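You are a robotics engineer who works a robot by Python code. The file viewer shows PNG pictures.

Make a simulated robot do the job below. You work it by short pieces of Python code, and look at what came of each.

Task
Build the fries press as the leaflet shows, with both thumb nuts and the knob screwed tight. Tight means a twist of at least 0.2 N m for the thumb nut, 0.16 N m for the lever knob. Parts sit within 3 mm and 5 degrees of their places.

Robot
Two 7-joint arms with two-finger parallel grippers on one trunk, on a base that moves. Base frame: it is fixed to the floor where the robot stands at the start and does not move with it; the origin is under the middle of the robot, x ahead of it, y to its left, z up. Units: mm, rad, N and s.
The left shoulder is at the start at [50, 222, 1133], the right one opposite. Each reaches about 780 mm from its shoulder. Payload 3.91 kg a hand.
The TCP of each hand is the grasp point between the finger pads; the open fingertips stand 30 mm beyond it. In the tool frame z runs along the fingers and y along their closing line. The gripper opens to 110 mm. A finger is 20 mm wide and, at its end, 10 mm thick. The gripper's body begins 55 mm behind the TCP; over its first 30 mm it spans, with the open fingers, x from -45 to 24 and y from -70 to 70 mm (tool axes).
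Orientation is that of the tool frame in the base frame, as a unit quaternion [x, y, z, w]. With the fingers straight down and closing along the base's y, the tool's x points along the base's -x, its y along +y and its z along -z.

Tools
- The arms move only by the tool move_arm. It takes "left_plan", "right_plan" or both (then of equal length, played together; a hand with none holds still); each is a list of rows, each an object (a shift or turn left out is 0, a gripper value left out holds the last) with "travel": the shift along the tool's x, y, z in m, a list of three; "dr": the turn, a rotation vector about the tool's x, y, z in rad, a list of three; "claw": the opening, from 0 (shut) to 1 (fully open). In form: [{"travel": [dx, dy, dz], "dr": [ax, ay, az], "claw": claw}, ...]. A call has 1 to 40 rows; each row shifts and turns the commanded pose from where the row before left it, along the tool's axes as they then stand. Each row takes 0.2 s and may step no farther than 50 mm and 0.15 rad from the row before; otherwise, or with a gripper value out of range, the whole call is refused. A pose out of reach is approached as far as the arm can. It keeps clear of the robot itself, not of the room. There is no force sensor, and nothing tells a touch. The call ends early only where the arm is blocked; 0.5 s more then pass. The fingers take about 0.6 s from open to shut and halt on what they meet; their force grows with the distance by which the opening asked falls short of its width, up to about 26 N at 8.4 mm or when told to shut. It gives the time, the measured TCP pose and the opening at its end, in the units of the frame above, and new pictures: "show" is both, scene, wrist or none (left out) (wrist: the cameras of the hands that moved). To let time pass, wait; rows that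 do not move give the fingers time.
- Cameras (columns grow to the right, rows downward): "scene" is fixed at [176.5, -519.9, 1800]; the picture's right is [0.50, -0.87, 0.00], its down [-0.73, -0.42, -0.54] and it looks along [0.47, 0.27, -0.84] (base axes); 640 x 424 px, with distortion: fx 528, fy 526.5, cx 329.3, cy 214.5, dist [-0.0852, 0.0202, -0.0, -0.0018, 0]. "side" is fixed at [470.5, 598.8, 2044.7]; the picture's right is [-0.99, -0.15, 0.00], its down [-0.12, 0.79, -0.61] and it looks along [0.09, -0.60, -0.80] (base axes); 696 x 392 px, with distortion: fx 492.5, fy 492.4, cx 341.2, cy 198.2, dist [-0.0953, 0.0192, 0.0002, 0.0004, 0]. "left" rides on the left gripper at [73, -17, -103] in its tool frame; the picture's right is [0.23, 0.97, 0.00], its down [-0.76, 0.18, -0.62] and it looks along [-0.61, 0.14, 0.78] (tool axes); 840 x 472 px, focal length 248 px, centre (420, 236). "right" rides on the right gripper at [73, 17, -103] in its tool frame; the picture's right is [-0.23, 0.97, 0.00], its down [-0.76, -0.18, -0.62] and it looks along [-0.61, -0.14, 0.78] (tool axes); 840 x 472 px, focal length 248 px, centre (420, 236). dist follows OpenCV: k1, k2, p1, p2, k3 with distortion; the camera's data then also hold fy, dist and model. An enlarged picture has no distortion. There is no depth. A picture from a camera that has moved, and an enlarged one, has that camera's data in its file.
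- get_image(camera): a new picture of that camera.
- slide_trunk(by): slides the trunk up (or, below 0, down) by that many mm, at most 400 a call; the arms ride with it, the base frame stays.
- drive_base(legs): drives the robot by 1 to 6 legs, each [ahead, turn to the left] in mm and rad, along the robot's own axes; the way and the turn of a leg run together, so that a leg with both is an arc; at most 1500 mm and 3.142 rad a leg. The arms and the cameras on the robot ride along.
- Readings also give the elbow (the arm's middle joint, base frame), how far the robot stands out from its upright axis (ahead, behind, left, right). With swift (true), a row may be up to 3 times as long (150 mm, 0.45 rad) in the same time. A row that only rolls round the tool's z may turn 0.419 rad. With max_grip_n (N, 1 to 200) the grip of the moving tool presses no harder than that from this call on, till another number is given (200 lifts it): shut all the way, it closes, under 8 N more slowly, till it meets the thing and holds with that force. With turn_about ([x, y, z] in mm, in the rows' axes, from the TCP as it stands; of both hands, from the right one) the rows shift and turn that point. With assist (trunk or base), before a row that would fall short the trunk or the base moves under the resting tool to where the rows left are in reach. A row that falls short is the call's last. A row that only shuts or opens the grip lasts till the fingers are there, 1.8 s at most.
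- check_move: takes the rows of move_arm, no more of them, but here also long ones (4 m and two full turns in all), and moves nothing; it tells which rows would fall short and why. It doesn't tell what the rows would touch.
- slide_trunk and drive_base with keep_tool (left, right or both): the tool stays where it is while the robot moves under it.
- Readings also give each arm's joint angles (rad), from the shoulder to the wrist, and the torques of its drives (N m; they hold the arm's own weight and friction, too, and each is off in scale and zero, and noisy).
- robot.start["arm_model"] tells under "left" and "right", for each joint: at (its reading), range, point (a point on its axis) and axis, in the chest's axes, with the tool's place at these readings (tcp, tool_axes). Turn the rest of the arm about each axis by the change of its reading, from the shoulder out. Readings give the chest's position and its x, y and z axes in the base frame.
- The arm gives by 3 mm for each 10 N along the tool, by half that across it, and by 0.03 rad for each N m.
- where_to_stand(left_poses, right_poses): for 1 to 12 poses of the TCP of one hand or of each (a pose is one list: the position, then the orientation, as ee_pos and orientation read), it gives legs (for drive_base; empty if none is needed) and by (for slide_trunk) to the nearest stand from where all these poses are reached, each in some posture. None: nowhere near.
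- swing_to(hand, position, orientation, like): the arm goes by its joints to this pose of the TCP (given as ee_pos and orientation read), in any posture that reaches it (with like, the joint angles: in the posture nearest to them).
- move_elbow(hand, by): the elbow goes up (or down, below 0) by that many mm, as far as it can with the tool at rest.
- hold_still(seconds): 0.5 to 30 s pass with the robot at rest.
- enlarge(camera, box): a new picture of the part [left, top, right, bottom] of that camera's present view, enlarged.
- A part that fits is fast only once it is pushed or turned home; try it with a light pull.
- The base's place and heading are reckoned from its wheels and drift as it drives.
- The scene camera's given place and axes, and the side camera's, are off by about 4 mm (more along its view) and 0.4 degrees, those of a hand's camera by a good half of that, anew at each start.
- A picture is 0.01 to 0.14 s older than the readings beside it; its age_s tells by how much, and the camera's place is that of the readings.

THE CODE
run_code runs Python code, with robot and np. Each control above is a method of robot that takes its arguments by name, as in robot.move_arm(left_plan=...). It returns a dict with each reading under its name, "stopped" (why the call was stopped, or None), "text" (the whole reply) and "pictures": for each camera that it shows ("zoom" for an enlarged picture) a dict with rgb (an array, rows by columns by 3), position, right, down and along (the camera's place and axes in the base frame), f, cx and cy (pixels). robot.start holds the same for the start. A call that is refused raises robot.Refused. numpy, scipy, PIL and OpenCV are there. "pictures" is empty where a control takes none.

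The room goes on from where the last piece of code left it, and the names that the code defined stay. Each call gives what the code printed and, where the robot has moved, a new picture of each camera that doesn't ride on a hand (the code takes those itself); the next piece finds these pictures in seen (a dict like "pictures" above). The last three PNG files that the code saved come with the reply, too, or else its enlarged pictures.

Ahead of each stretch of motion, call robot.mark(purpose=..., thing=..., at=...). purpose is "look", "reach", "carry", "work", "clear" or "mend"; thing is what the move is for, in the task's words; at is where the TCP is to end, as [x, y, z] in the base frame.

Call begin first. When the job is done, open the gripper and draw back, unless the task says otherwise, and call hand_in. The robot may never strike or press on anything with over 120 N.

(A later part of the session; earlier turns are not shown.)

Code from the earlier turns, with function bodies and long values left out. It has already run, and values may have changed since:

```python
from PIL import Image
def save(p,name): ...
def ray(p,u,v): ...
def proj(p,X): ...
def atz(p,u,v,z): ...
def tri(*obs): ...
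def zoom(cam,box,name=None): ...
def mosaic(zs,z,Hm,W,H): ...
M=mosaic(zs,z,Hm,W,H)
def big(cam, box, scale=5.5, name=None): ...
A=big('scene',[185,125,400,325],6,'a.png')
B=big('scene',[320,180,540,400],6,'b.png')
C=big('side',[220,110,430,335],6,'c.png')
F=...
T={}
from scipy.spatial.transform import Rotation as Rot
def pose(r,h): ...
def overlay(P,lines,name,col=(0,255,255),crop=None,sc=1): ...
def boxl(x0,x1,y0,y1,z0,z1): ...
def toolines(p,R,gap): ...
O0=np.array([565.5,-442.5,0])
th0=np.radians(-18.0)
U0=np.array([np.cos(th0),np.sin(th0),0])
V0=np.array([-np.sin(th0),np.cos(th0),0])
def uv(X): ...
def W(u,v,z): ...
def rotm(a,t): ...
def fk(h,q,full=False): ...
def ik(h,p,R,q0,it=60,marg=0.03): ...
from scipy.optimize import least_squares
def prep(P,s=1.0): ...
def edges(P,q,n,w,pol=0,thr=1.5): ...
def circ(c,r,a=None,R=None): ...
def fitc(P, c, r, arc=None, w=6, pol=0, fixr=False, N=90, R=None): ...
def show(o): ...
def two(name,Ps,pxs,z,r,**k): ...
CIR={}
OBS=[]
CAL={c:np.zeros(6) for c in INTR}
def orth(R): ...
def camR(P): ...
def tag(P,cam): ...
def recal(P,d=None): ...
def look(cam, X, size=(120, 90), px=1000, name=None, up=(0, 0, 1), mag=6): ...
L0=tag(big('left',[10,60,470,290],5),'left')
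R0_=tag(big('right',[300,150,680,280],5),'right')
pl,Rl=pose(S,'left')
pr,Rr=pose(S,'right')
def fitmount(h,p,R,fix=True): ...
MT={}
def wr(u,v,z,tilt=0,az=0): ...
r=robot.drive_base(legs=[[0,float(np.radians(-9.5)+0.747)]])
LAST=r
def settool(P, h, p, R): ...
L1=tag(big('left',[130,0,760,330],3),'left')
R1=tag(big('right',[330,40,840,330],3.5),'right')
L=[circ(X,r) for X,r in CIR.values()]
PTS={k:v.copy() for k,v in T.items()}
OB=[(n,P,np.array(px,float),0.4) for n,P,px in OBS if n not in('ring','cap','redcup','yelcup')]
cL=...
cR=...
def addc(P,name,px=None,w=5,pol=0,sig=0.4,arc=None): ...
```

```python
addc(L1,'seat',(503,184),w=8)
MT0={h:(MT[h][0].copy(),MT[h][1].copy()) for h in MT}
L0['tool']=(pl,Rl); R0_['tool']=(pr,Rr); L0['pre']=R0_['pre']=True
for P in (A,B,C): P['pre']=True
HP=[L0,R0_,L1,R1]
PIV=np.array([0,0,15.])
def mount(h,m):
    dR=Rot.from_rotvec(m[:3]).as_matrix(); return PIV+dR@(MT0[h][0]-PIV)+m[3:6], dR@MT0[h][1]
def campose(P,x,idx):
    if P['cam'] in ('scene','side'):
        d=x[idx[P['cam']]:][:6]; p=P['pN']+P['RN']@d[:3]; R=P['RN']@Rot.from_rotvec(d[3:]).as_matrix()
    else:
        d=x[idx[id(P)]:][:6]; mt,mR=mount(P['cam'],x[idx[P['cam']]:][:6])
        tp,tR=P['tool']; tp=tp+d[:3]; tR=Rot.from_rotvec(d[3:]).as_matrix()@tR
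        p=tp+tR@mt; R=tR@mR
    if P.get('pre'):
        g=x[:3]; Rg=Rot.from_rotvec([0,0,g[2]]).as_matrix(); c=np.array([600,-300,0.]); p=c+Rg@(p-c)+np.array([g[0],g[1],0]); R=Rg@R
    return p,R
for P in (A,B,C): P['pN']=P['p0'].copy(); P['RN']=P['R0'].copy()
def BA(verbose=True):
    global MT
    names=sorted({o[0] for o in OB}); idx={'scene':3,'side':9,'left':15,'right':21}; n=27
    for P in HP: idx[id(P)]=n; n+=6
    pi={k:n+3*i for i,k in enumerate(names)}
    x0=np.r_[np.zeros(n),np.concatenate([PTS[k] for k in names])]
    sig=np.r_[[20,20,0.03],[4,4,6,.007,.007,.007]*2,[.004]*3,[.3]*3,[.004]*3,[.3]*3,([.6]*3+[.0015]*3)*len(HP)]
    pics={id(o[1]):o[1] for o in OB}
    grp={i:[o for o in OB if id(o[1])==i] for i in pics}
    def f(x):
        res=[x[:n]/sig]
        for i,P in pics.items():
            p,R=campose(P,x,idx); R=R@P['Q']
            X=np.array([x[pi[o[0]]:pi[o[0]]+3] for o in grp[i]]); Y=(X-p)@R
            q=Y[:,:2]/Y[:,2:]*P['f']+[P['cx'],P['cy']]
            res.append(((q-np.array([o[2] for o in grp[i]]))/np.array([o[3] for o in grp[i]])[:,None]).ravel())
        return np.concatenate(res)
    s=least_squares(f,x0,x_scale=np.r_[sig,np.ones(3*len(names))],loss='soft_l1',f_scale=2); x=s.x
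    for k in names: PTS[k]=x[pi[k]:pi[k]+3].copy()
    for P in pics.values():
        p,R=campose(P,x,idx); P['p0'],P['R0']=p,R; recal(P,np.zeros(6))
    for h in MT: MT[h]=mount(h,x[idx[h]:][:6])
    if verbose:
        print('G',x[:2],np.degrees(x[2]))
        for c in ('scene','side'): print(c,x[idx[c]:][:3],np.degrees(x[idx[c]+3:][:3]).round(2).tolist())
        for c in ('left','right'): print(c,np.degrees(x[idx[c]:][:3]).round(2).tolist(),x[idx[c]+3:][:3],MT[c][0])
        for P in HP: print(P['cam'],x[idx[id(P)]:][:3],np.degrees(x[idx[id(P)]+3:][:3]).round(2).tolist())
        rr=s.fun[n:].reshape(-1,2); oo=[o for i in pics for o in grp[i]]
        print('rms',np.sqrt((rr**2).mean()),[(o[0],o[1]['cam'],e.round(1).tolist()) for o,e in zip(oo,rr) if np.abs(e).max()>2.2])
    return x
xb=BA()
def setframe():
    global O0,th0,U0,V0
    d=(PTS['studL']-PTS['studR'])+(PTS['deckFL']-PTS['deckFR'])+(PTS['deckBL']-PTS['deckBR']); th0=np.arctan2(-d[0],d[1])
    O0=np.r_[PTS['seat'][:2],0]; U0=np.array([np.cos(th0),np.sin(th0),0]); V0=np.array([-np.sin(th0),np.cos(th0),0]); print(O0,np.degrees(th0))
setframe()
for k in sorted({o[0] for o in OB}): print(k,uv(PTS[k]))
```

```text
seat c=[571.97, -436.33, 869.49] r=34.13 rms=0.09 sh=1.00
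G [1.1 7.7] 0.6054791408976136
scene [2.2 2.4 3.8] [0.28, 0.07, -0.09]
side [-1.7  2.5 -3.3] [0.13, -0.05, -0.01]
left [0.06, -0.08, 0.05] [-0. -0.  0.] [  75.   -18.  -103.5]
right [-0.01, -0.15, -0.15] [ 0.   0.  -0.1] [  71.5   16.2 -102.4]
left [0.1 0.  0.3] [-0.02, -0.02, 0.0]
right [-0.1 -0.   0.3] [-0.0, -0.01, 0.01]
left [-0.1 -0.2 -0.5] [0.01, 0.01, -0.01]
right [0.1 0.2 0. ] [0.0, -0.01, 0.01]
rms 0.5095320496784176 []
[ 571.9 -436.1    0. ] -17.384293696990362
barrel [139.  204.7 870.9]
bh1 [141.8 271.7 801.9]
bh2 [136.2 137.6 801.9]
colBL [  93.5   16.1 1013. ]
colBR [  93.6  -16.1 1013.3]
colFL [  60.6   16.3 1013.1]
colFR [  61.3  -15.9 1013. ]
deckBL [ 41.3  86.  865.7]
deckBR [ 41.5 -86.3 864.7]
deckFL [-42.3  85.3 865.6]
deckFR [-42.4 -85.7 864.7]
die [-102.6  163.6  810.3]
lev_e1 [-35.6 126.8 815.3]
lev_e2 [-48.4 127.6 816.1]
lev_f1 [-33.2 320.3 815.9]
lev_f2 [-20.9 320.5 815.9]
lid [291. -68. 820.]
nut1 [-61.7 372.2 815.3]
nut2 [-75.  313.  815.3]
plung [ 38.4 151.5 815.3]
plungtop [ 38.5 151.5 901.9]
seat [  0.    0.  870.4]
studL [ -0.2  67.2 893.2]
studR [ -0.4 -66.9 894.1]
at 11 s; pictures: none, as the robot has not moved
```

```python
CAL['scene']=np.zeros(6); CAL['side']=np.zeros(6)
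FIX={'scene':(A['p0'].copy(),A['R0'].copy()),'side':(C['p0'].copy(),C['R0'].copy())}
def seg(a,b,n=20,t0=0.08,t1=0.92): return np.array(a,float)+np.linspace(t0,t1,n)[:,None]*(np.array(b,float)-np.array(a,float))
def azc(P,c): d=P['position']-np.array(c); return np.arctan2(d[1],d[0])
def near(P,c,r,h=70,n=40): return circ(c,r,azc(P,c)+np.radians(np.linspace(-h,h,n)))
def far(P,c,r,h=70,n=40): return circ(c,r,azc(P,c)+np.pi+np.radians(np.linspace(-h,h,n)))
def full(c,r,n=72): return circ(c,r,np.linspace(0,2*np.pi,n,endpoint=False))
def sil(P,a,b,r,n=15):
    a=np.array(a,float);b=np.array(b,float); ax=(b-a)/np.linalg.norm(b-a); d=P['position']-a; d-=ax*(d@ax); D=np.linalg.norm(d); d/=D; s=np.cross(ax,d)
    return [seg(a+o,b+o,n,0,1) for o in (r*(d*r/D+k*s*np.sqrt(1-(r/D)**2)) for k in (1,-1))]
def fitm(Ps,fn,x0,sig=None,ws=(6,3,2.5),name=None,pr=True,thr=1.5):
    x0=np.array(x0,float); x=x0.copy(); sig=np.full(len(x),50.) if sig is None else np.array(sig,float)
    for w in ws:
        D=[]
        for P in Ps:
            for ci,cv in enumerate(fn(x,P)):
                pol=0
                if isinstance(cv,tuple): cv,pol=cv
                q=proj(P,cv); t=np.gradient(q,axis=0); n=np.stack([t[:,1],-t[:,0]],-1); n/=np.linalg.norm(n,axis=1)[:,None]
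                e,ok,b=edges(P,q,n,w,pol,thr); D.append((e,n,ok,P,ci))
        def f(y):
            cvs=[(cv[0] if isinstance(cv,tuple) else cv) for P in Ps for cv in fn(y,P)]
            return np.concatenate([((proj(P,cv)-e)*n).sum(1)[ok] for cv,(e,n,ok,P,ci) in zip(cvs,D)]+[(y-x0)/sig*0.5])
        s=least_squares(f,x,loss='cauchy',f_scale=max(0.7,w/6),x_scale=np.minimum(sig,1)); x=s.x
    if pr:
        k=0;st=[]
        for e,n,ok,P,ci in D:
            rr=s.fun[k:k+ok.sum()];k+=ok.sum(); st.append(f"{(np.abs(rr)<1.2).sum()}/{len(ok)}")
        print(name or '',np.round(x,2).tolist(),' '.join(st))
    return x
def curves(fn,x,P): return [(cv[0] if isinstance(cv,tuple) else cv) for cv in fn(x,P)]
def cropov(P,L,X,half=150,sc=2):
    q=proj(P,X); box=[int(q[0]-half),int(q[1]-half),int(q[0]+half),int(q[1]+half)]
    overlay(P,L,'_t.png',crop=box,sc=sc); im=np.array(Image.open('_t.png')); import os; os.remove('_t.png'); return im
def cyl(x,P): # u,v,ztop,zbot,r
    return [full(W(x[0],x[1],x[2]),x[4]),near(P,W(x[0],x[1],x[3]),x[4])]
xp=fitm([A,C,R0_,R1],cyl,[38.4,151.5,815.3,798.3,25],name='plunger')
def dief(x,P):
    return [far(P,W(x[0],x[1],x[2]-0.7),x[4]),near(P,W(x[0],x[1],x[3]),x[4])]+[full(W(x[0]+k*x[5]*np.cos(np.radians(x[6]+60*i)),x[1]+k*x[5]*np.sin(np.radians(x[6]+60*i)),x[2]),4.42,20) for i,k in [(0,0)]+[(i,1) for i in range(6)]]
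h_=uv(atz(A,728,1049,810.3))-uv(PTS['die']); print(np.hypot(*h_[:2]),np.degrees(np.arctan2(h_[1],h_[0])))
xd=fitm([A,C,L0,R0_],dief,[-102.6,163.6,810.3,798.3,24,np.hypot(*h_[:2]),np.degrees(np.arctan2(h_[1],h_[0]))],name='die')
def ringf(x,P):
    t=W(x[0],x[1],x[2]);b=W(x[0],x[1],x[3]); return [far(P,t,x[4],90),near(P,b,x[4]),near(P,t,x[5]),far(P,t,x[5],50)]
xg=fitm([A,C,L0,L1],ringf,[-112.7,240.3,802.5,798.3,33,25.7],name='ring',ws=(4,3,2))
ims=[cropov(P,curves(fn,x,P),W(x[0],x[1],805),120,2) for fn,x in ((cyl,xp),(dief,xd),(ringf,xg)) for P in (A,C)]
Image.fromarray(np.vstack([np.hstack(ims[0::2]),np.hstack(ims[1::2])])).save('a.png')
ims=[cropov(P,[],W(0,0,870),140,3) for P in (B,C,L1,R0_)]
Image.fromarray(np.vstack([np.hstack(ims[0::2]),np.hstack(ims[1::2])])).save('b.png')
```

```text
plunger [38.45, 151.54, 815.15, 800.52, 24.95] 67/72 32/40 63/72 36/40 65/72 33/40 66/72 20/40
14.834928116634558 -24.671486320176232
die [-102.55, 163.57, 810.27, 798.71, 24.76, 14.51, -25.11] 32/40 40/40 20/20 20/20 20/20 20/20 20/20 20/20 20/20 37/40 38/40 20/20 20/20 20/20 20/20 20/20 20/20 20/20 38/40 34/40 20/20 20/20 20/20 20/20 20/20 20/20 20/20 40/40 40/40 20/20 20/20 20/20 20/20 20/20 20/20 20/20
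ring [-112.97, 240.31, 802.22, 798.89, 33.24, 26.12] 27/40 22/40 23/40 35/40 40/40 36/40 38/40 36/40 20/40 36/40 32/40 23/40 40/40 27/40 38/40 40/40
at 11 s; pictures: a.png, b.png
```

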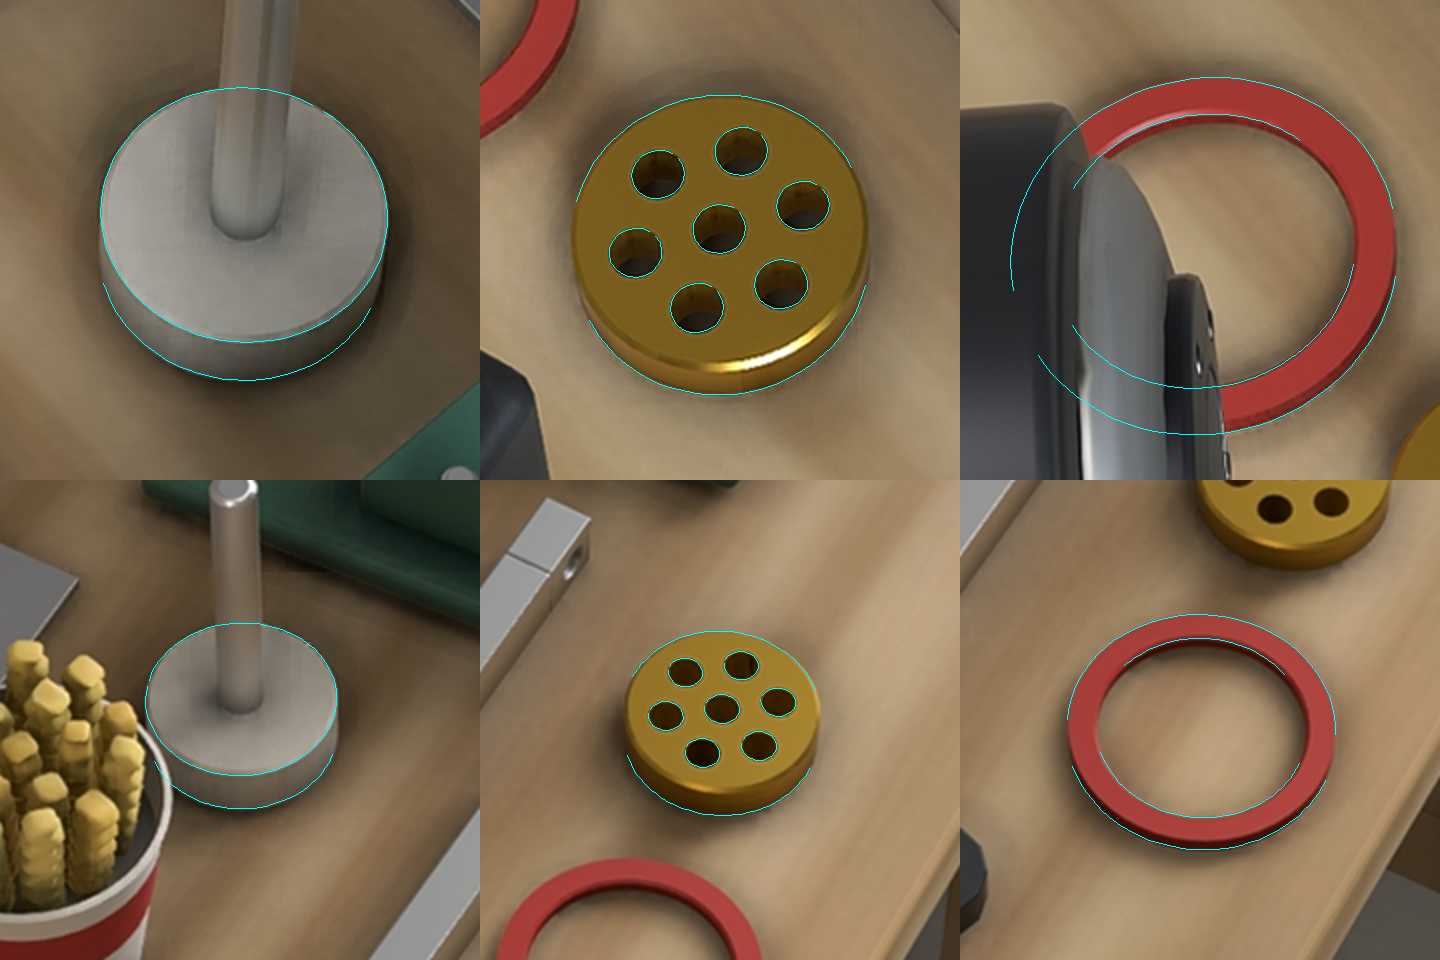

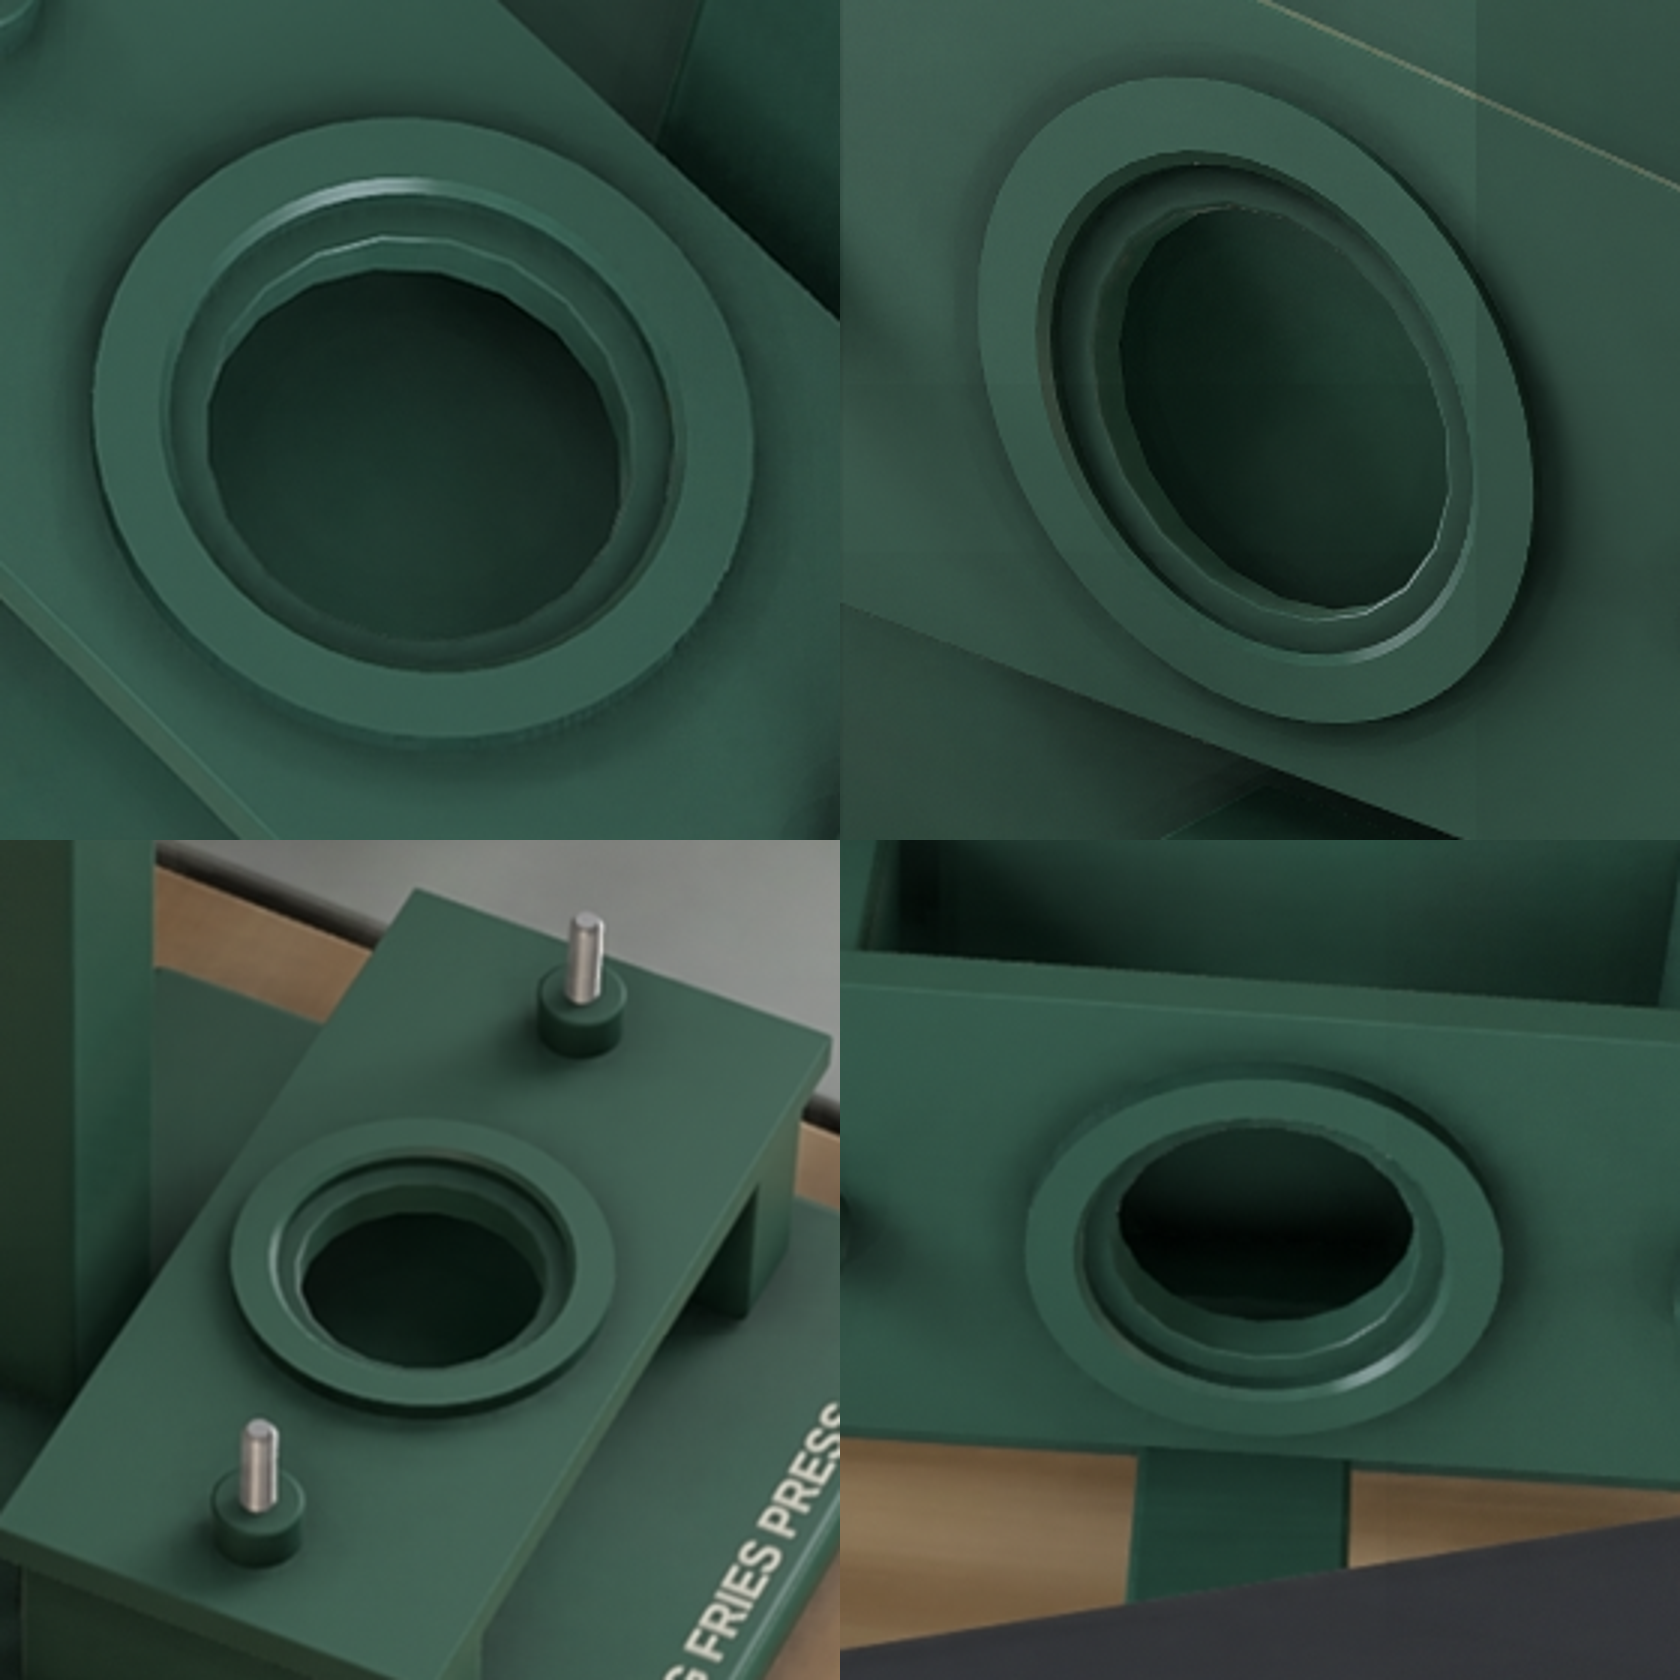

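```python
print('legL out',[uv(x) if i==0 else x for i,x in enumerate(tri((B,188,782),(C,840,497)))])
print('legR in',[uv(x) if i==0 else x for i,x in enumerate(tri((B,493,1091),(C,948,323)))])
for q in [(188,782),(233,826),(493,1091),(541,1138)]: print(uv(atz(B,*q,809)))
for q in [(370,335),(421,338),(682,355),(733,357)]: print(uv(atz(R0_,*q,809)))
for k in ['trayh1','trayh2','trayh3','trayh4','trayBL','trayBR','trayFR','trayFL','baseFL','baseBL','baseFR','pintop','knob','cap','fries','leafL','leafR','blk1','blk2','blk3']:
    X,res=tri(*F[k]); PTS[k]=X; print(k,uv(X),res)
def trayfr(x):
    c,s=np.cos(np.radians(x[2])),np.sin(np.radians(x[2]))
    return lambda a,b,z: W(x[0]+a*c-b*s,x[1]+a*s+b*c,z)
def trayf(x,P): # centre u,v,yaw, half depth, half width, rim z, handle front, handle half width, handle top z
    t=trayfr(x); a,b,z,hf,hw,hz=x[3:9]; cp=uv(P['position']); L=[]
    L.append(seg(t(a,-b,z),t(a,b,z),20,.12,.88))
    if cp[1]<x[1]-b: L.append(seg(t(-a,b,z),t(a,b,z),20,.12,.88))
    if cp[1]>x[1]+b: L.append(seg(t(-a,-b,z),t(a,-b,z),20,.12,.88))
    L+= [seg(t(-a,-b,z),t(-a,-hw-3,z),12,.25,.9),seg(t(-a,b,z),t(-a,hw+3,z),12,.25,.9)]
    L+= [seg(t(-hf,-hw,hz),t(-hf,hw,hz),12),seg(t(-hf,-hw,hz),t(-a,-hw,hz),12),seg(t(-hf,hw,hz),t(-a,hw,hz),12)]
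    return L
xt=fitm([A,C,R1],trayf,[144.3,439,3.5,45,56,817,72,13.5,817],name='tray',ws=(5,3,2.5))
ims=[cropov(P,curves(trayf,xt,P),W(130,439,810),200,2) for P in (A,C,R1,L1)]
Image.fromarray(np.vstack([np.hstack(ims[0::2]),np.hstack(ims[1::2])])).save('a.png')
```

```text
legL out [array([-39.7,  78.5, 816.3]), array([0.4, 0.4])]
legR in [array([-40.1, -59.9, 815.1]), array([1.1, 1.1])]
[-36.9  80.6 809. ]
[-36.6  59.4 809. ]
[-37. -59. 809.]
[-36.7 -79.3 809. ]
[-33.9 -81.4 809. ]
[-34.4 -58.8 809. ]
[-35.6  58.5 809. ]
[-36.6  81.5 809. ]
trayh1 [ 71.6 447.4 817.7] [0.9 0.9]
trayh2 [ 73.8 421.5 815.9] [0.9 0.9]
trayh3 [100.  423.3 815.6] [0.3 0.3]
trayh4 [ 97.5 449.4 816.6] [0.2 0.2]
trayBL [183.6 496.1 816.1] [0.2 0.2]
trayBR [190.7 388.4 816.7] [0.5 0.5]
trayFR [105.8 383.4 817.5] [0.9 0.9]
trayFL [ 99.6 489.6 816.5] [0.3 0.3]
baseFL [-74.3  92.8 810.3] [0.1 0.1]
baseBL [ 99.3  93.2 809.2] [0.4 0.4]
baseFR [-73.6 -93.6 809.2] [0.6 0.6]
pintop [-73.  469.6 856.9] [0. 0.]
knob [  6.3 411.9 831.4] [0.3 0.3]
cap [ 61.9 584.5 813.4] [0. 0.]
fries [ 48.2 245.6 880.5] [0.2 0.2]
leafL [215.2 435.2 801.9] [0.4 0.4]
leafR [206.  15. 802.] [0.3 0.3]
blk1 [-100.2  477.6  829.3] [0.4 0.4]
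blk2 [-81.6 443.7 826.5] [0.2 0.2]
blk3 [-46.  461.2 826.7] [0.2 0.2]
tray [145.31, 439.43, 3.56, 45.07, 56.3, 817.17, 72.24, 13.76, 816.65] 20/20 20/20 12/12 2/12 12/12 11/12 12/12 20/20 20/20 2/12 7/12 11/12 12/12 4/12 12/20 20/20 11/12 2/12 11/12 1/12 12/12
Traceback (most recent call last):
  File "code22", line 21, in <module>
    Image.fromarray(np.vstack([np.hstack(ims[0::2]),np.hstack(ims[1::2])])).save('a.png')
                    ~~~~~~~~~^^^^^^^^^^^^^^^^^^^^^^^^^^^^^^^^^^^^^^^^^^^^^
ValueError: all the input array dimensions except for the concatenation axis must match exactly, but along dimension 1, the array at index 0 has size 1600 and the array at index 1 has size 1598
at 11 s; pictures: none, as the robot has not moved
```

```python
def cropov(P,L,X,half=150,sc=2):
    q=np.round(proj(P,X)).astype(int); box=[q[0]-half,q[1]-half,q[0]+half,q[1]+half]
    overlay(P,L,'_t.png',crop=box,sc=sc); im=np.array(Image.open('_t.png')); import os; os.remove('_t.png'); return im
def grid(ims,name,nc=2):
    Image.fromarray(np.vstack([np.hstack(ims[i:i+nc]) for i in range(0,len(ims),nc)])).save(name)
grid([cropov(P,curves(trayf,xt,P),W(130,439,810),200,2) for P in (A,C,R1,L1)],'a.png')
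Image.fromarray(M[900:1290,720:1760]).resize((2080,780),Image.BICUBIC).save('b.png')
```

```text
at 11 s; pictures: a.png
```

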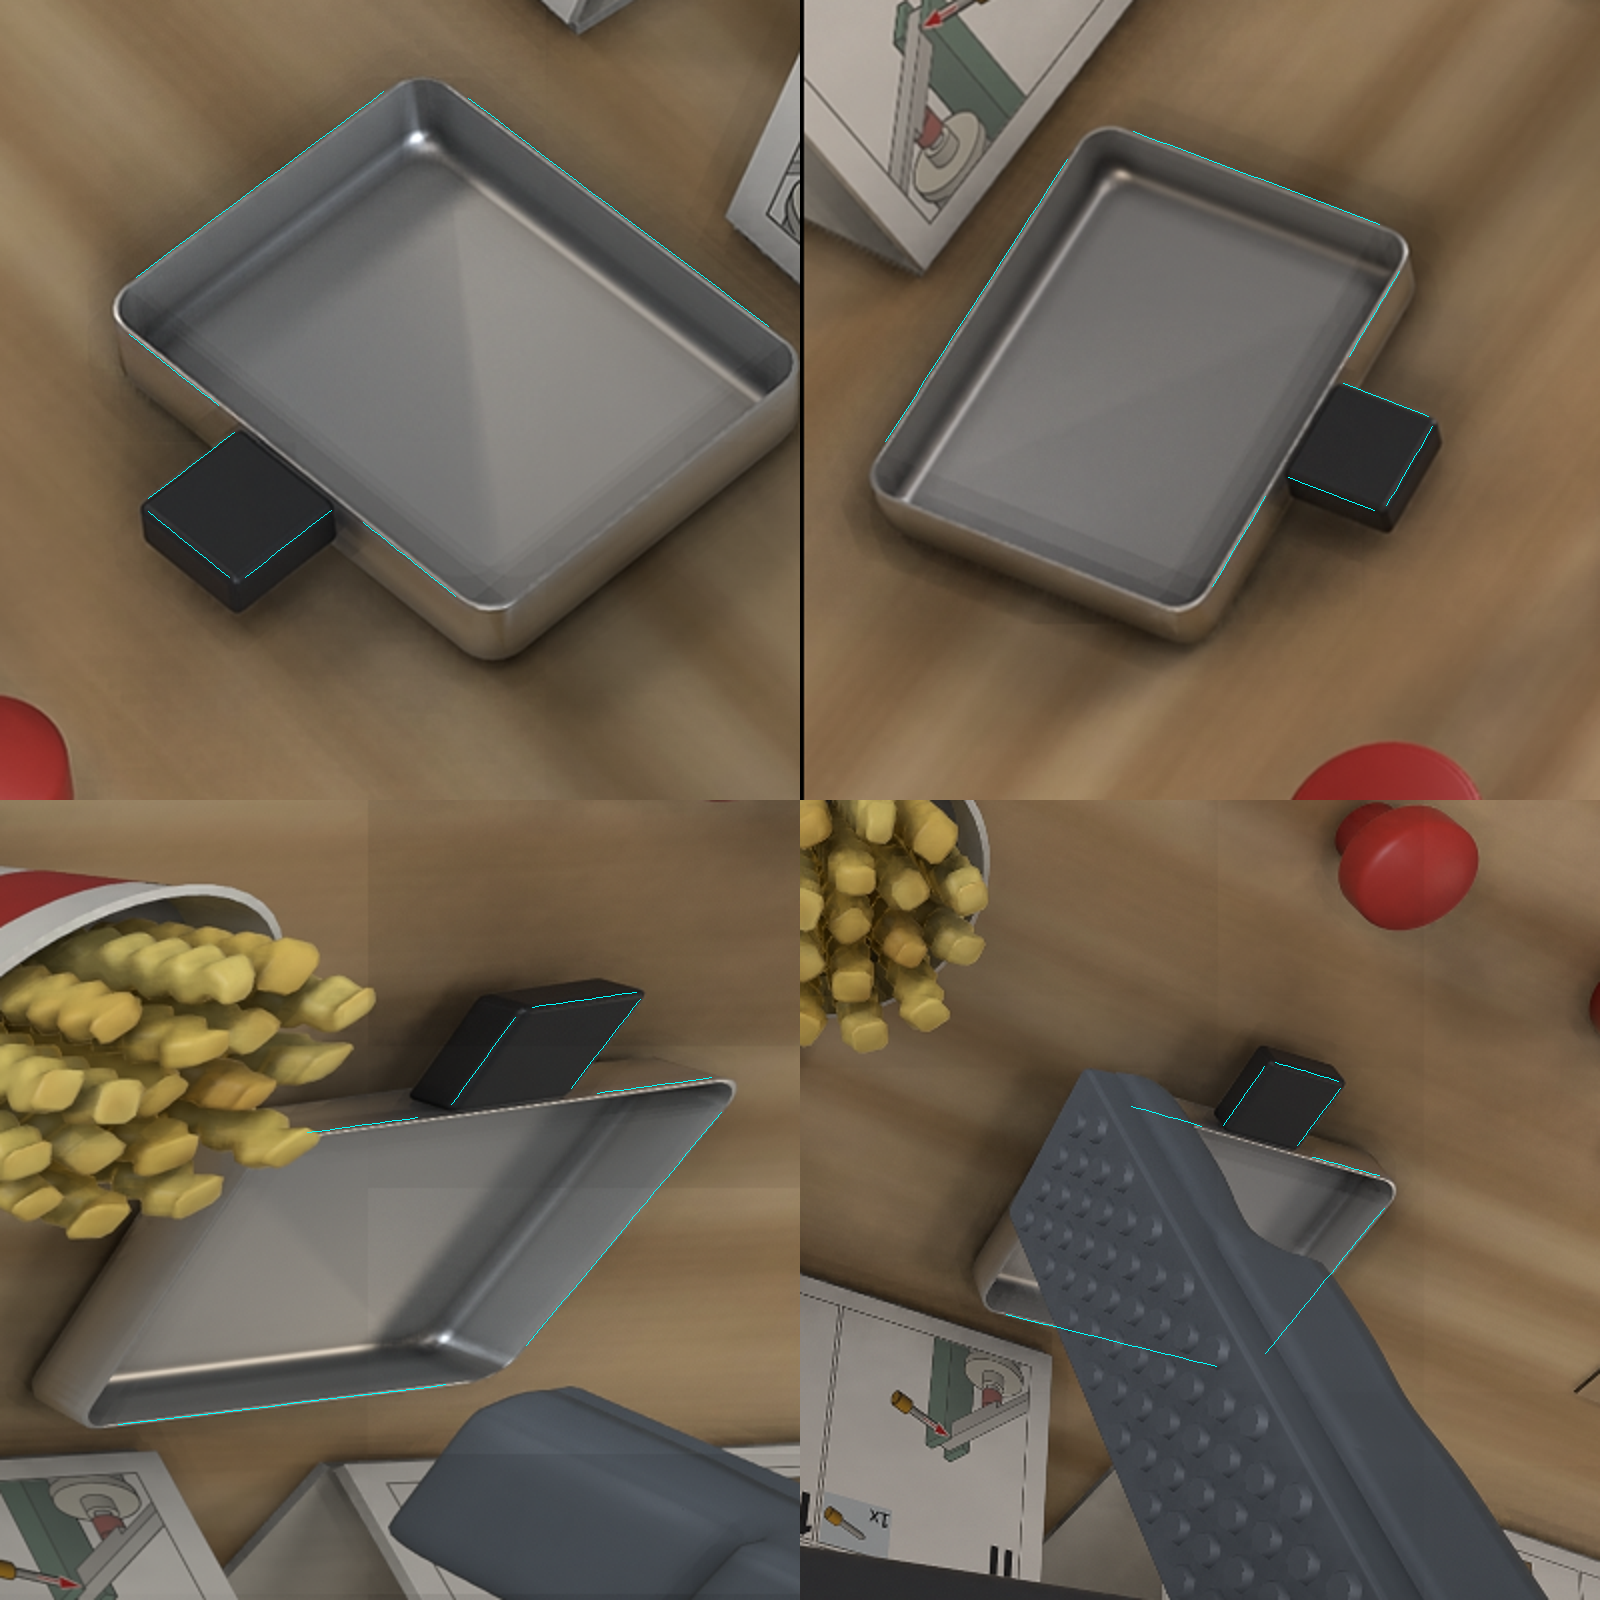

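```python
from scipy.spatial.transform import Slerp
def RT(psi,tilt=0,roll=0):
    # fingers down; the side away from the camera faces psi (deg, press frame); tilt leans the fingertips toward psi
    a=th0+np.radians(psi); f=np.array([np.cos(a),np.sin(a),0]); z=np.array([0,0,-1.]); x=-f
    R=np.array([x,np.cross(z,x),z]).T
    return R@rotm([0,1,0],-np.radians(tilt))@rotm([0,0,1],np.radians(roll))
CMD={h:list(pose(LAST,h))+[1.0] for h in ('left','right')}
def ang(Ra,Rb): return np.linalg.norm(Rot.from_matrix(Ra.T@Rb).as_rotvec())
def plan(h,wps,sm=1.6,start=None):
    # wps: (p, R, claw, mm per row); None keeps the last
    p,R,c=CMD[h] if start is None else start; ts=[0.];ps=[p];Rs=[R];cs=[c]
    for w in wps:
        p2=p if w[0] is None else np.array(w[0],float); R2=R if w[1] is None else w[1]; c2=c if w[2] is None else w[2]; v=w[3]
        dt=max(np.linalg.norm(p2-p)/v,ang(R,R2)/0.143,abs(c2-c)/0.3,w[4] if len(w)>4 else 0,1e-3)
        ts.append(ts[-1]+dt);ps.append(p2);Rs.append(R2);cs.append(c2);p,R,c=p2,R2,c2
    ts=np.array(ts); n=max(1,int(np.ceil(ts[-1]+sm-1e-6))); ts=ts*(n-sm)/ts[-1] if n>sm else ts
    sl=Slerp(ts,Rot.from_matrix(np.array(Rs))); ps=np.array(ps); out=[]
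    for k in range(1,n+1):
        t=np.clip(k-np.linspace(0,sm,17),0,ts[-1])
        out.append((np.array([np.interp(t,ts,ps[:,i]).mean() for i in range(3)]),sl(t).mean().as_matrix(),float(np.interp(t,ts,cs).mean())))
    out[-1]=(ps[-1],Rs[-1],cs[-1]); return out
def rows(h,poses,start=None):
    p,R,c=CMD[h] if start is None else start; out=[]
    for p2,R2,c2 in poses:
        out.append({'travel':[float(v) for v in R.T@(p2-p)/1000],'dr':[float(v) for v in Rot.from_matrix(R.T@R2).as_rotvec()],'claw':float(np.clip(c2,0,1))}); p,R=p2,R2
    return out
LOG=[]
def report(r,hs):
    for h in hs:
        p,R=pose(r,h); e=p-CMD[h][0]
        print(h,'t',r['time'],'at',uv(p),'err',np.array([e@U0,e@V0,e[2]]),'rot',np.round(np.degrees(Rot.from_matrix(R@CMD[h][1].T).as_rotvec()),2).tolist(),'gap',r[h+'_finger_gap'],'q',np.round(r[h+'_joint angles'],2).tolist(),'elb',uv(r[h+'_elbow']).round(),'tq7',r[h+'_joint torques'][6])
    print('  base',r['robot x, y, heading'],'chest',r['chest position'],'stopped',r['stopped'])
def run(left=None,right=None,quiet=False,**kw):
    global LAST
    P={h:list(v) for h,v in (('left',left),('right',right)) if v}
    n=max(len(v) for v in P.values())
    for h in P: P[h]+= [P[h][-1]]*(n-len(P[h]))
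    for i in range(0,n,40):
        r=robot.move_arm(**{h+'_plan':rows(h,P[h][i:i+40]) for h in P},**kw); LAST=r
        for h in P: CMD[h]=list(P[h][i:i+40][-1])
        LOG.append((r,{h:list(CMD[h]) for h in CMD}))
        if r['stopped']:
            print(r['text']); 
            for h in P: CMD[h][:2]=pose(r,h)
            raise RuntimeError('stopped')
    if not quiet: report(r,P)
    return r
def check(left=None,right=None):
    P={h:list(v) for h,v in (('left',left),('right',right)) if v}
    n=max(len(v) for v in P.values())
    for h in P: P[h]+= [P[h][-1]]*(n-len(P[h]))
    t=robot.check_move(**{h+'_plan':rows(h,P[h][:40]) for h in P})['text']; print(n,'rows:',t); return 'every row' in t
def mark(purpose,thing,at): robot.mark(purpose=purpose,thing=thing,at=[float(round(v,1)) for v in at])
tg=trayfr(xt)(-60,0,832)
pl_=plan('left',[(tg+[0,0,90],RT(xt[2]),0.46,45),(tg+[0,0,35],None,None,25)])
if check(left=pl_):
    mark('reach','tray',tg); run(left=pl_)
```

```text
12 rows: every row is in reach
left t 13.6 at [ 87.4 436.6 863.9] err [ 1.9  0.9 -3.1] rot [-0.1, 0.13, -0.19] gap 50.8 q [1.52, 0.74, -1.73, 1.36, 1.58, -1.38, 0.55] elb [-171.  552. 1107.] tq7 -0.01
  base [225.7, -207.6, -0.173] chest [224.6, -210.7, 1125.9] stopped None
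at 14 s; pictures: scene, side
```

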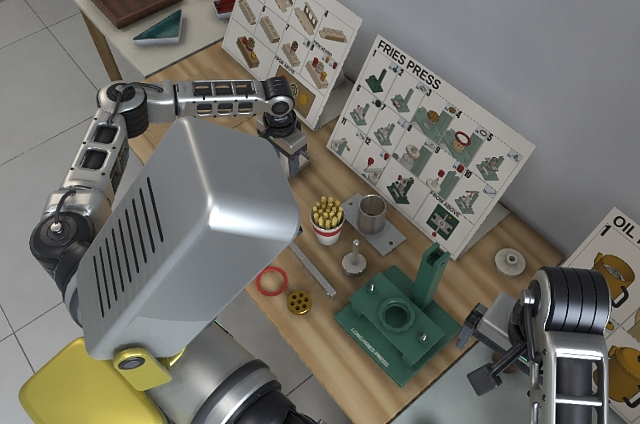

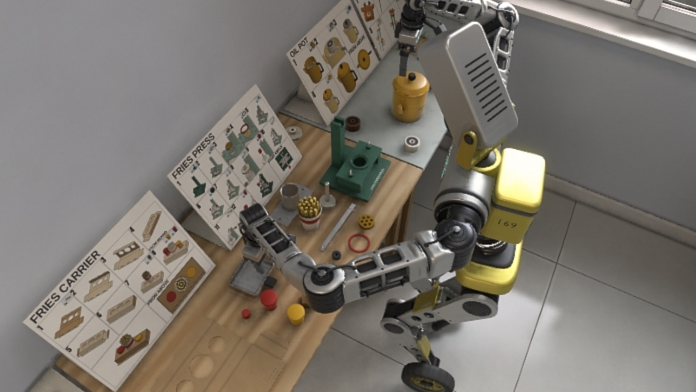

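```python
REP={'left':(np.array([71.0,-17.3,-103.6]),None),'right':(np.array([73.,17.8,-103.1]),None)}
_look=look
def place(P,p,R):
    P['p0'],P['R0']=p,R; return recal(P,np.zeros(6))
def toolest(h):
    p,R=pose(LAST,h); return p,R
def look(cam,X,size=(120,90),px=1000,name=None,up=(0,0,1),mag=6):
    P0=tag(dict(robot.get_image(camera=cam)['pictures'][cam]),cam)
    if cam in FIX: p,R=FIX[cam]
    else:
        tp,tR=toolest(cam); p,R=tp+tR@MT[cam][0],tR@MT[cam][1]
    CAL[cam]=np.r_[P0['R0'].T@(p-P0['p0']),Rot.from_matrix(P0['R0'].T@R).as_rotvec()]
    P=_look(cam,X,size,px,name,up,mag); CAL[cam]=np.zeros(6)
    P['rep']=(P['p0'].copy(),P['R0'].copy()); place(P,p,R)
    if cam not in FIX: P['tool']=(tp,tR); P['gap']=LAST[cam+'_finger_gap']; P['cmd']=list(CMD[cam])
    return P
def padlines(P):
    p,R=P['tool']; g=P['gap']/2+0.4
    return [np.array([[9.6,s*g,-20],[9.6,s*g,30],[-9.6,s*g,30],[-9.6,s*g,-20]])@R.T+p for s in (1,-1)]
H1=look('left',W(110,437,817),(170,130),1300)
overlay(H1,curves(trayf,xt,H1)+padlines(H1),'a.png')
p,R=H1['tool']; print(R.T@(H1['rep'][0]-p))
def trayf2(x,P):
    t=trayfr(x); a,b,z,hf,hw,hz=x[3:9]
    return [seg(t(a,-b,z),t(a,b,z),20,.12,.88),seg(t(-a,b,z),t(a,b,z),20,.12,.88),seg(t(-a,-b,z),t(a,-b,z),20,.12,.88),seg(t(-a,-b,z),t(-a,-hw-3,z),12,.25,.9),seg(t(-a,b,z),t(-a,hw+3,z),12,.25,.9),
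            seg(t(-hf,-hw,hz),t(-a,-hw,hz),12),seg(t(-hf,hw,hz),t(-a,hw,hz),12)]
```

```text
[  72.8  -16.6 -104.1]
at 14 s; pictures: a.png
```

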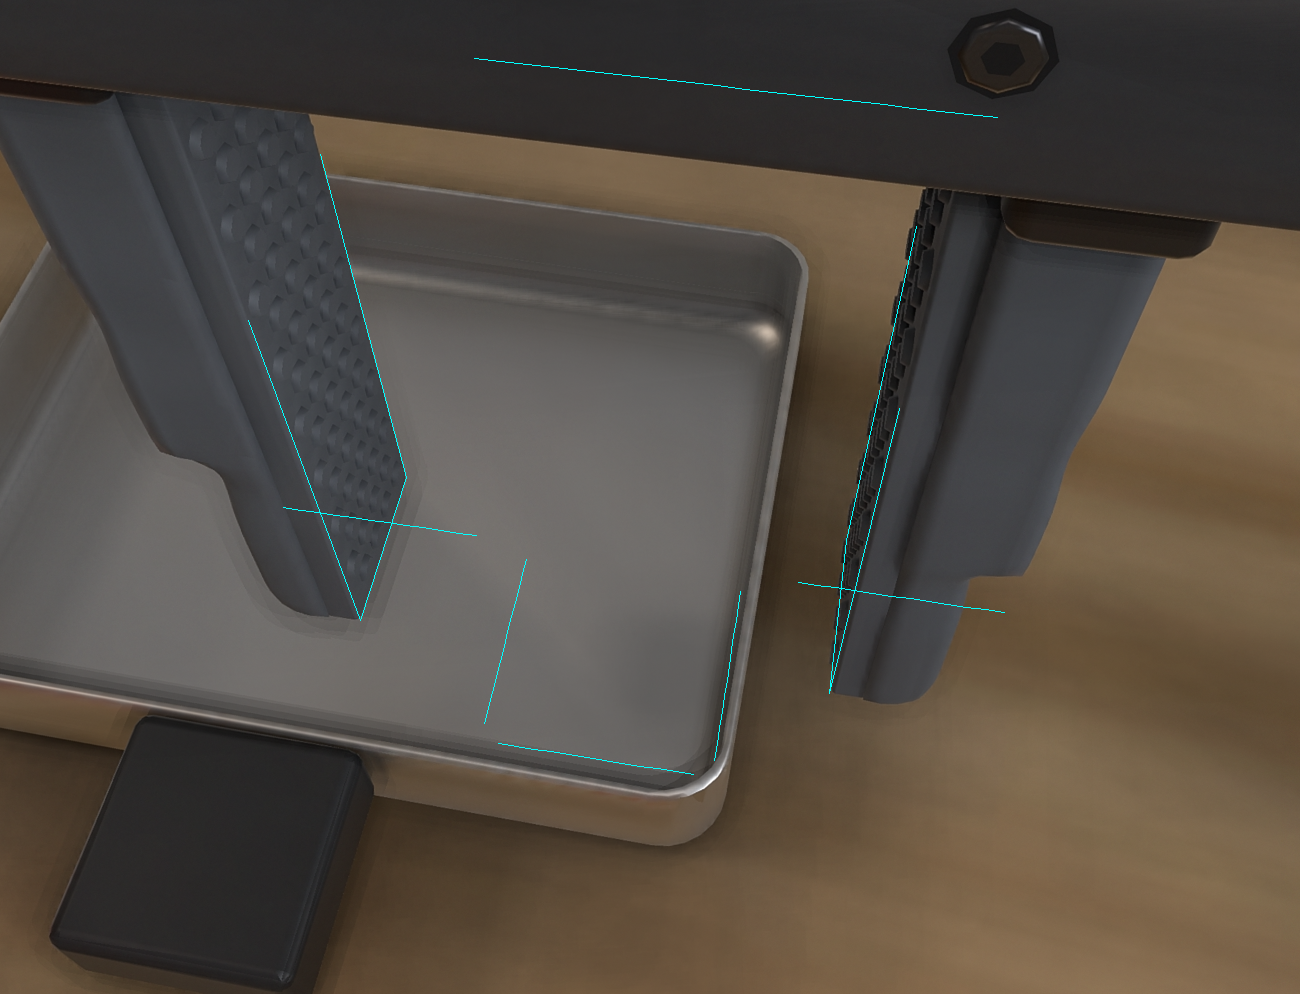

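```python
S1=look('side',W(60,440,830),(420,380),1200)
p,R=H1['tool']
L=curves(trayf,xt,S1)+padlines(H1)+[circ(PTS[k],CIR[k][1]) for k in ('nut1','nut2','bh1')]+[PTS[k] for k in ('knob','cap','pintop','leafL')]
overlay(S1,L,'a.png')
S2=look('scene',W(100,400,850),(330,300),1100)
overlay(S2,L,'b.png')
print([ (uv(a).round().tolist()) for a,b,c in pl_]); print(LAST['text'])
```

```text
[[5.0, 163.0, 1109.0], [14.0, 193.0, 1088.0], [24.0, 228.0, 1064.0], [35.0, 263.0, 1040.0], [45.0, 298.0, 1016.0], [55.0, 333.0, 992.0], [66.0, 368.0, 968.0], [76.0, 403.0, 944.0], [84.0, 429.0, 920.0], [85.0, 436.0, 896.0], [85.0, 436.0, 875.0], [85.0, 436.0, 867.0]]
time: 13.6
left_ee_pos: [785.7, -45.5, 863.9]
left_orientation: [0.122, 0.993, -0.001, -0.001]
left_finger_gap: 50.8
left_joint angles: [1.52, 0.737, -1.728, 1.358, 1.578, -1.377, 0.55]
left_joint torques: [10.85, -0.51, 7.09, 0.77, 0.02, -0.09, -0.01]
left_elbow: [573.5, 141.8, 1106.7]
right_ee_pos: [457.9, -611.6, 1163.4]
right_orientation: [0.087, 0.996, -0.001, 0.0]
right_finger_gap: 110.1
right_joint angles: [-0.021, 1.96, 0.597, 1.943, -0.969, 1.908, -2.541]
right_joint torques: [5.3, 7.01, 3.73, -2.31, -0.04, 0.09, -0.07]
right_elbow: [207.6, -704.6, 1249.8]
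left joints allow a turn about the tool's z of: [3.491, -2.443]
trunk travel left (down, up): [-375.0, 107.0]
robot x, y, heading: [225.7, -207.6, -0.173]
stands out: [572.0, 293.0, 473.0, 565.0]
chest position: [224.6, -210.7, 1125.9]
chest axes: [[0.9851, -0.1719, 0.0], [0.1719, 0.9851, 0.0], [0.0, 0.0, 1.0]]
at 14 s; pictures: a.png, b.png
```

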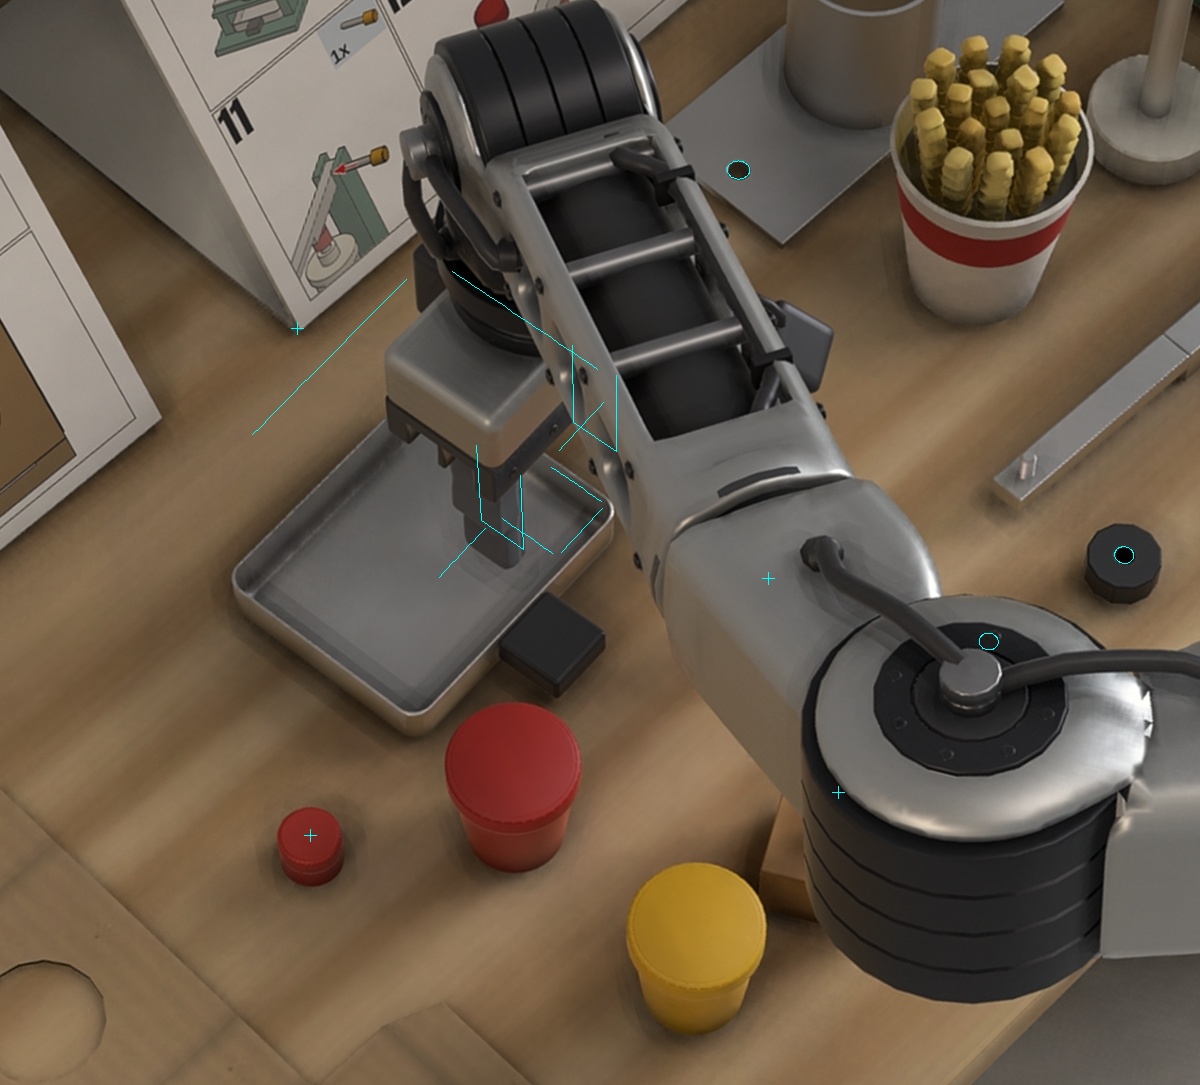

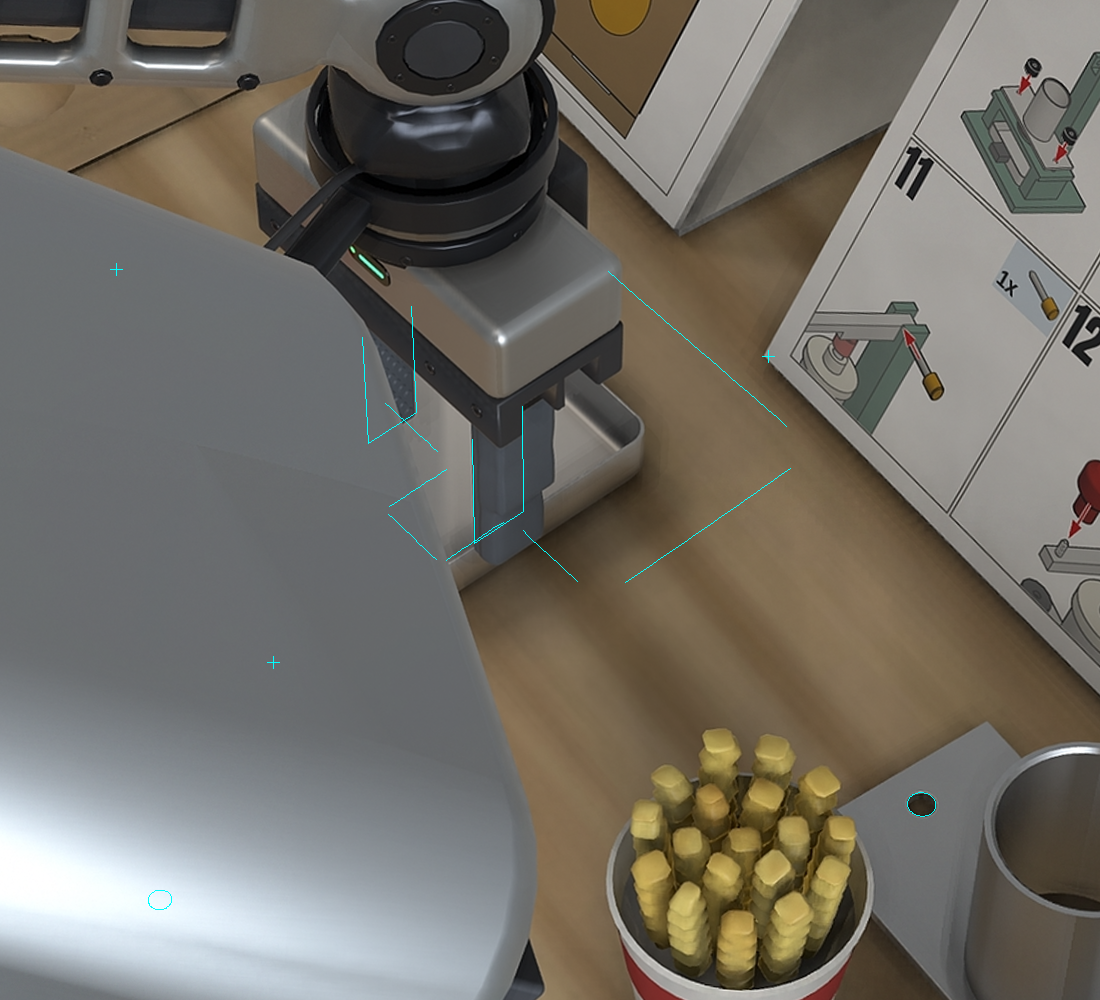

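```python
H2=look('left',W(85,470,817),(200,170),1300)
c1=uv(atz(H1,60,940,816.6)); c2=uv(atz(H1,285,978,816.6)); print(c1,c2)
yaw=np.degrees(np.arctan2(-(c1-c2)[0],(c1-c2)[1])); m=(c1+c2)/2
x0=xt.copy(); x0[2]=3.5; x0[0]=m[0]+71; x0[1]=m[1]+71*np.sin(np.radians(3.5)); print(yaw,x0)
sg=[20,20,10,.3,.3,.2,.3,.3,.2]
def trayf3(x,P): return trayf2(x,P) if P['cam']=='left' else trayf(x,P)
xs=fitm([S1],trayf,x0,sg,ws=(10,5,3),name='side')
xh=fitm([H2],trayf2,xs,sg,ws=(14,7,3),name='hand')
overlay(H2,curves(trayf2,xh,H2)+padlines(H2),'a.png')
H3=tag(big('left',[0,0,840,330],2),'left'); tp,tR=H2['tool']; place(H3,H2['p0'],H2['R0'])
overlay(H3,[circ(PTS[k],CIR[k][1]) for k in ('nut1','nut2','bh1','die')]+[PTS[k] for k in ('knob','cap','pintop','leafL','plungtop','levstud')],'b.png')
```

```text
[ 39.9 486.2 816.6] [ 41.6 461.  816.6]
4.037226406172477 [111.7 477.9   3.5  45.1  56.3 817.2  72.2  13.8 816.7]
side [111.72, 476.75, 2.68, 44.54, 55.0, 817.18, 72.84, 13.35, 816.64] 18/20 10/20 12/12 12/12 12/12 12/12 11/12
hand [112.48, 477.5, 2.91, 44.35, 56.27, 817.08, 72.84, 13.41, 817.41] 14/20 17/20 20/20 12/12 12/12 11/12 11/12
at 14 s; pictures: a.png, b.png
```

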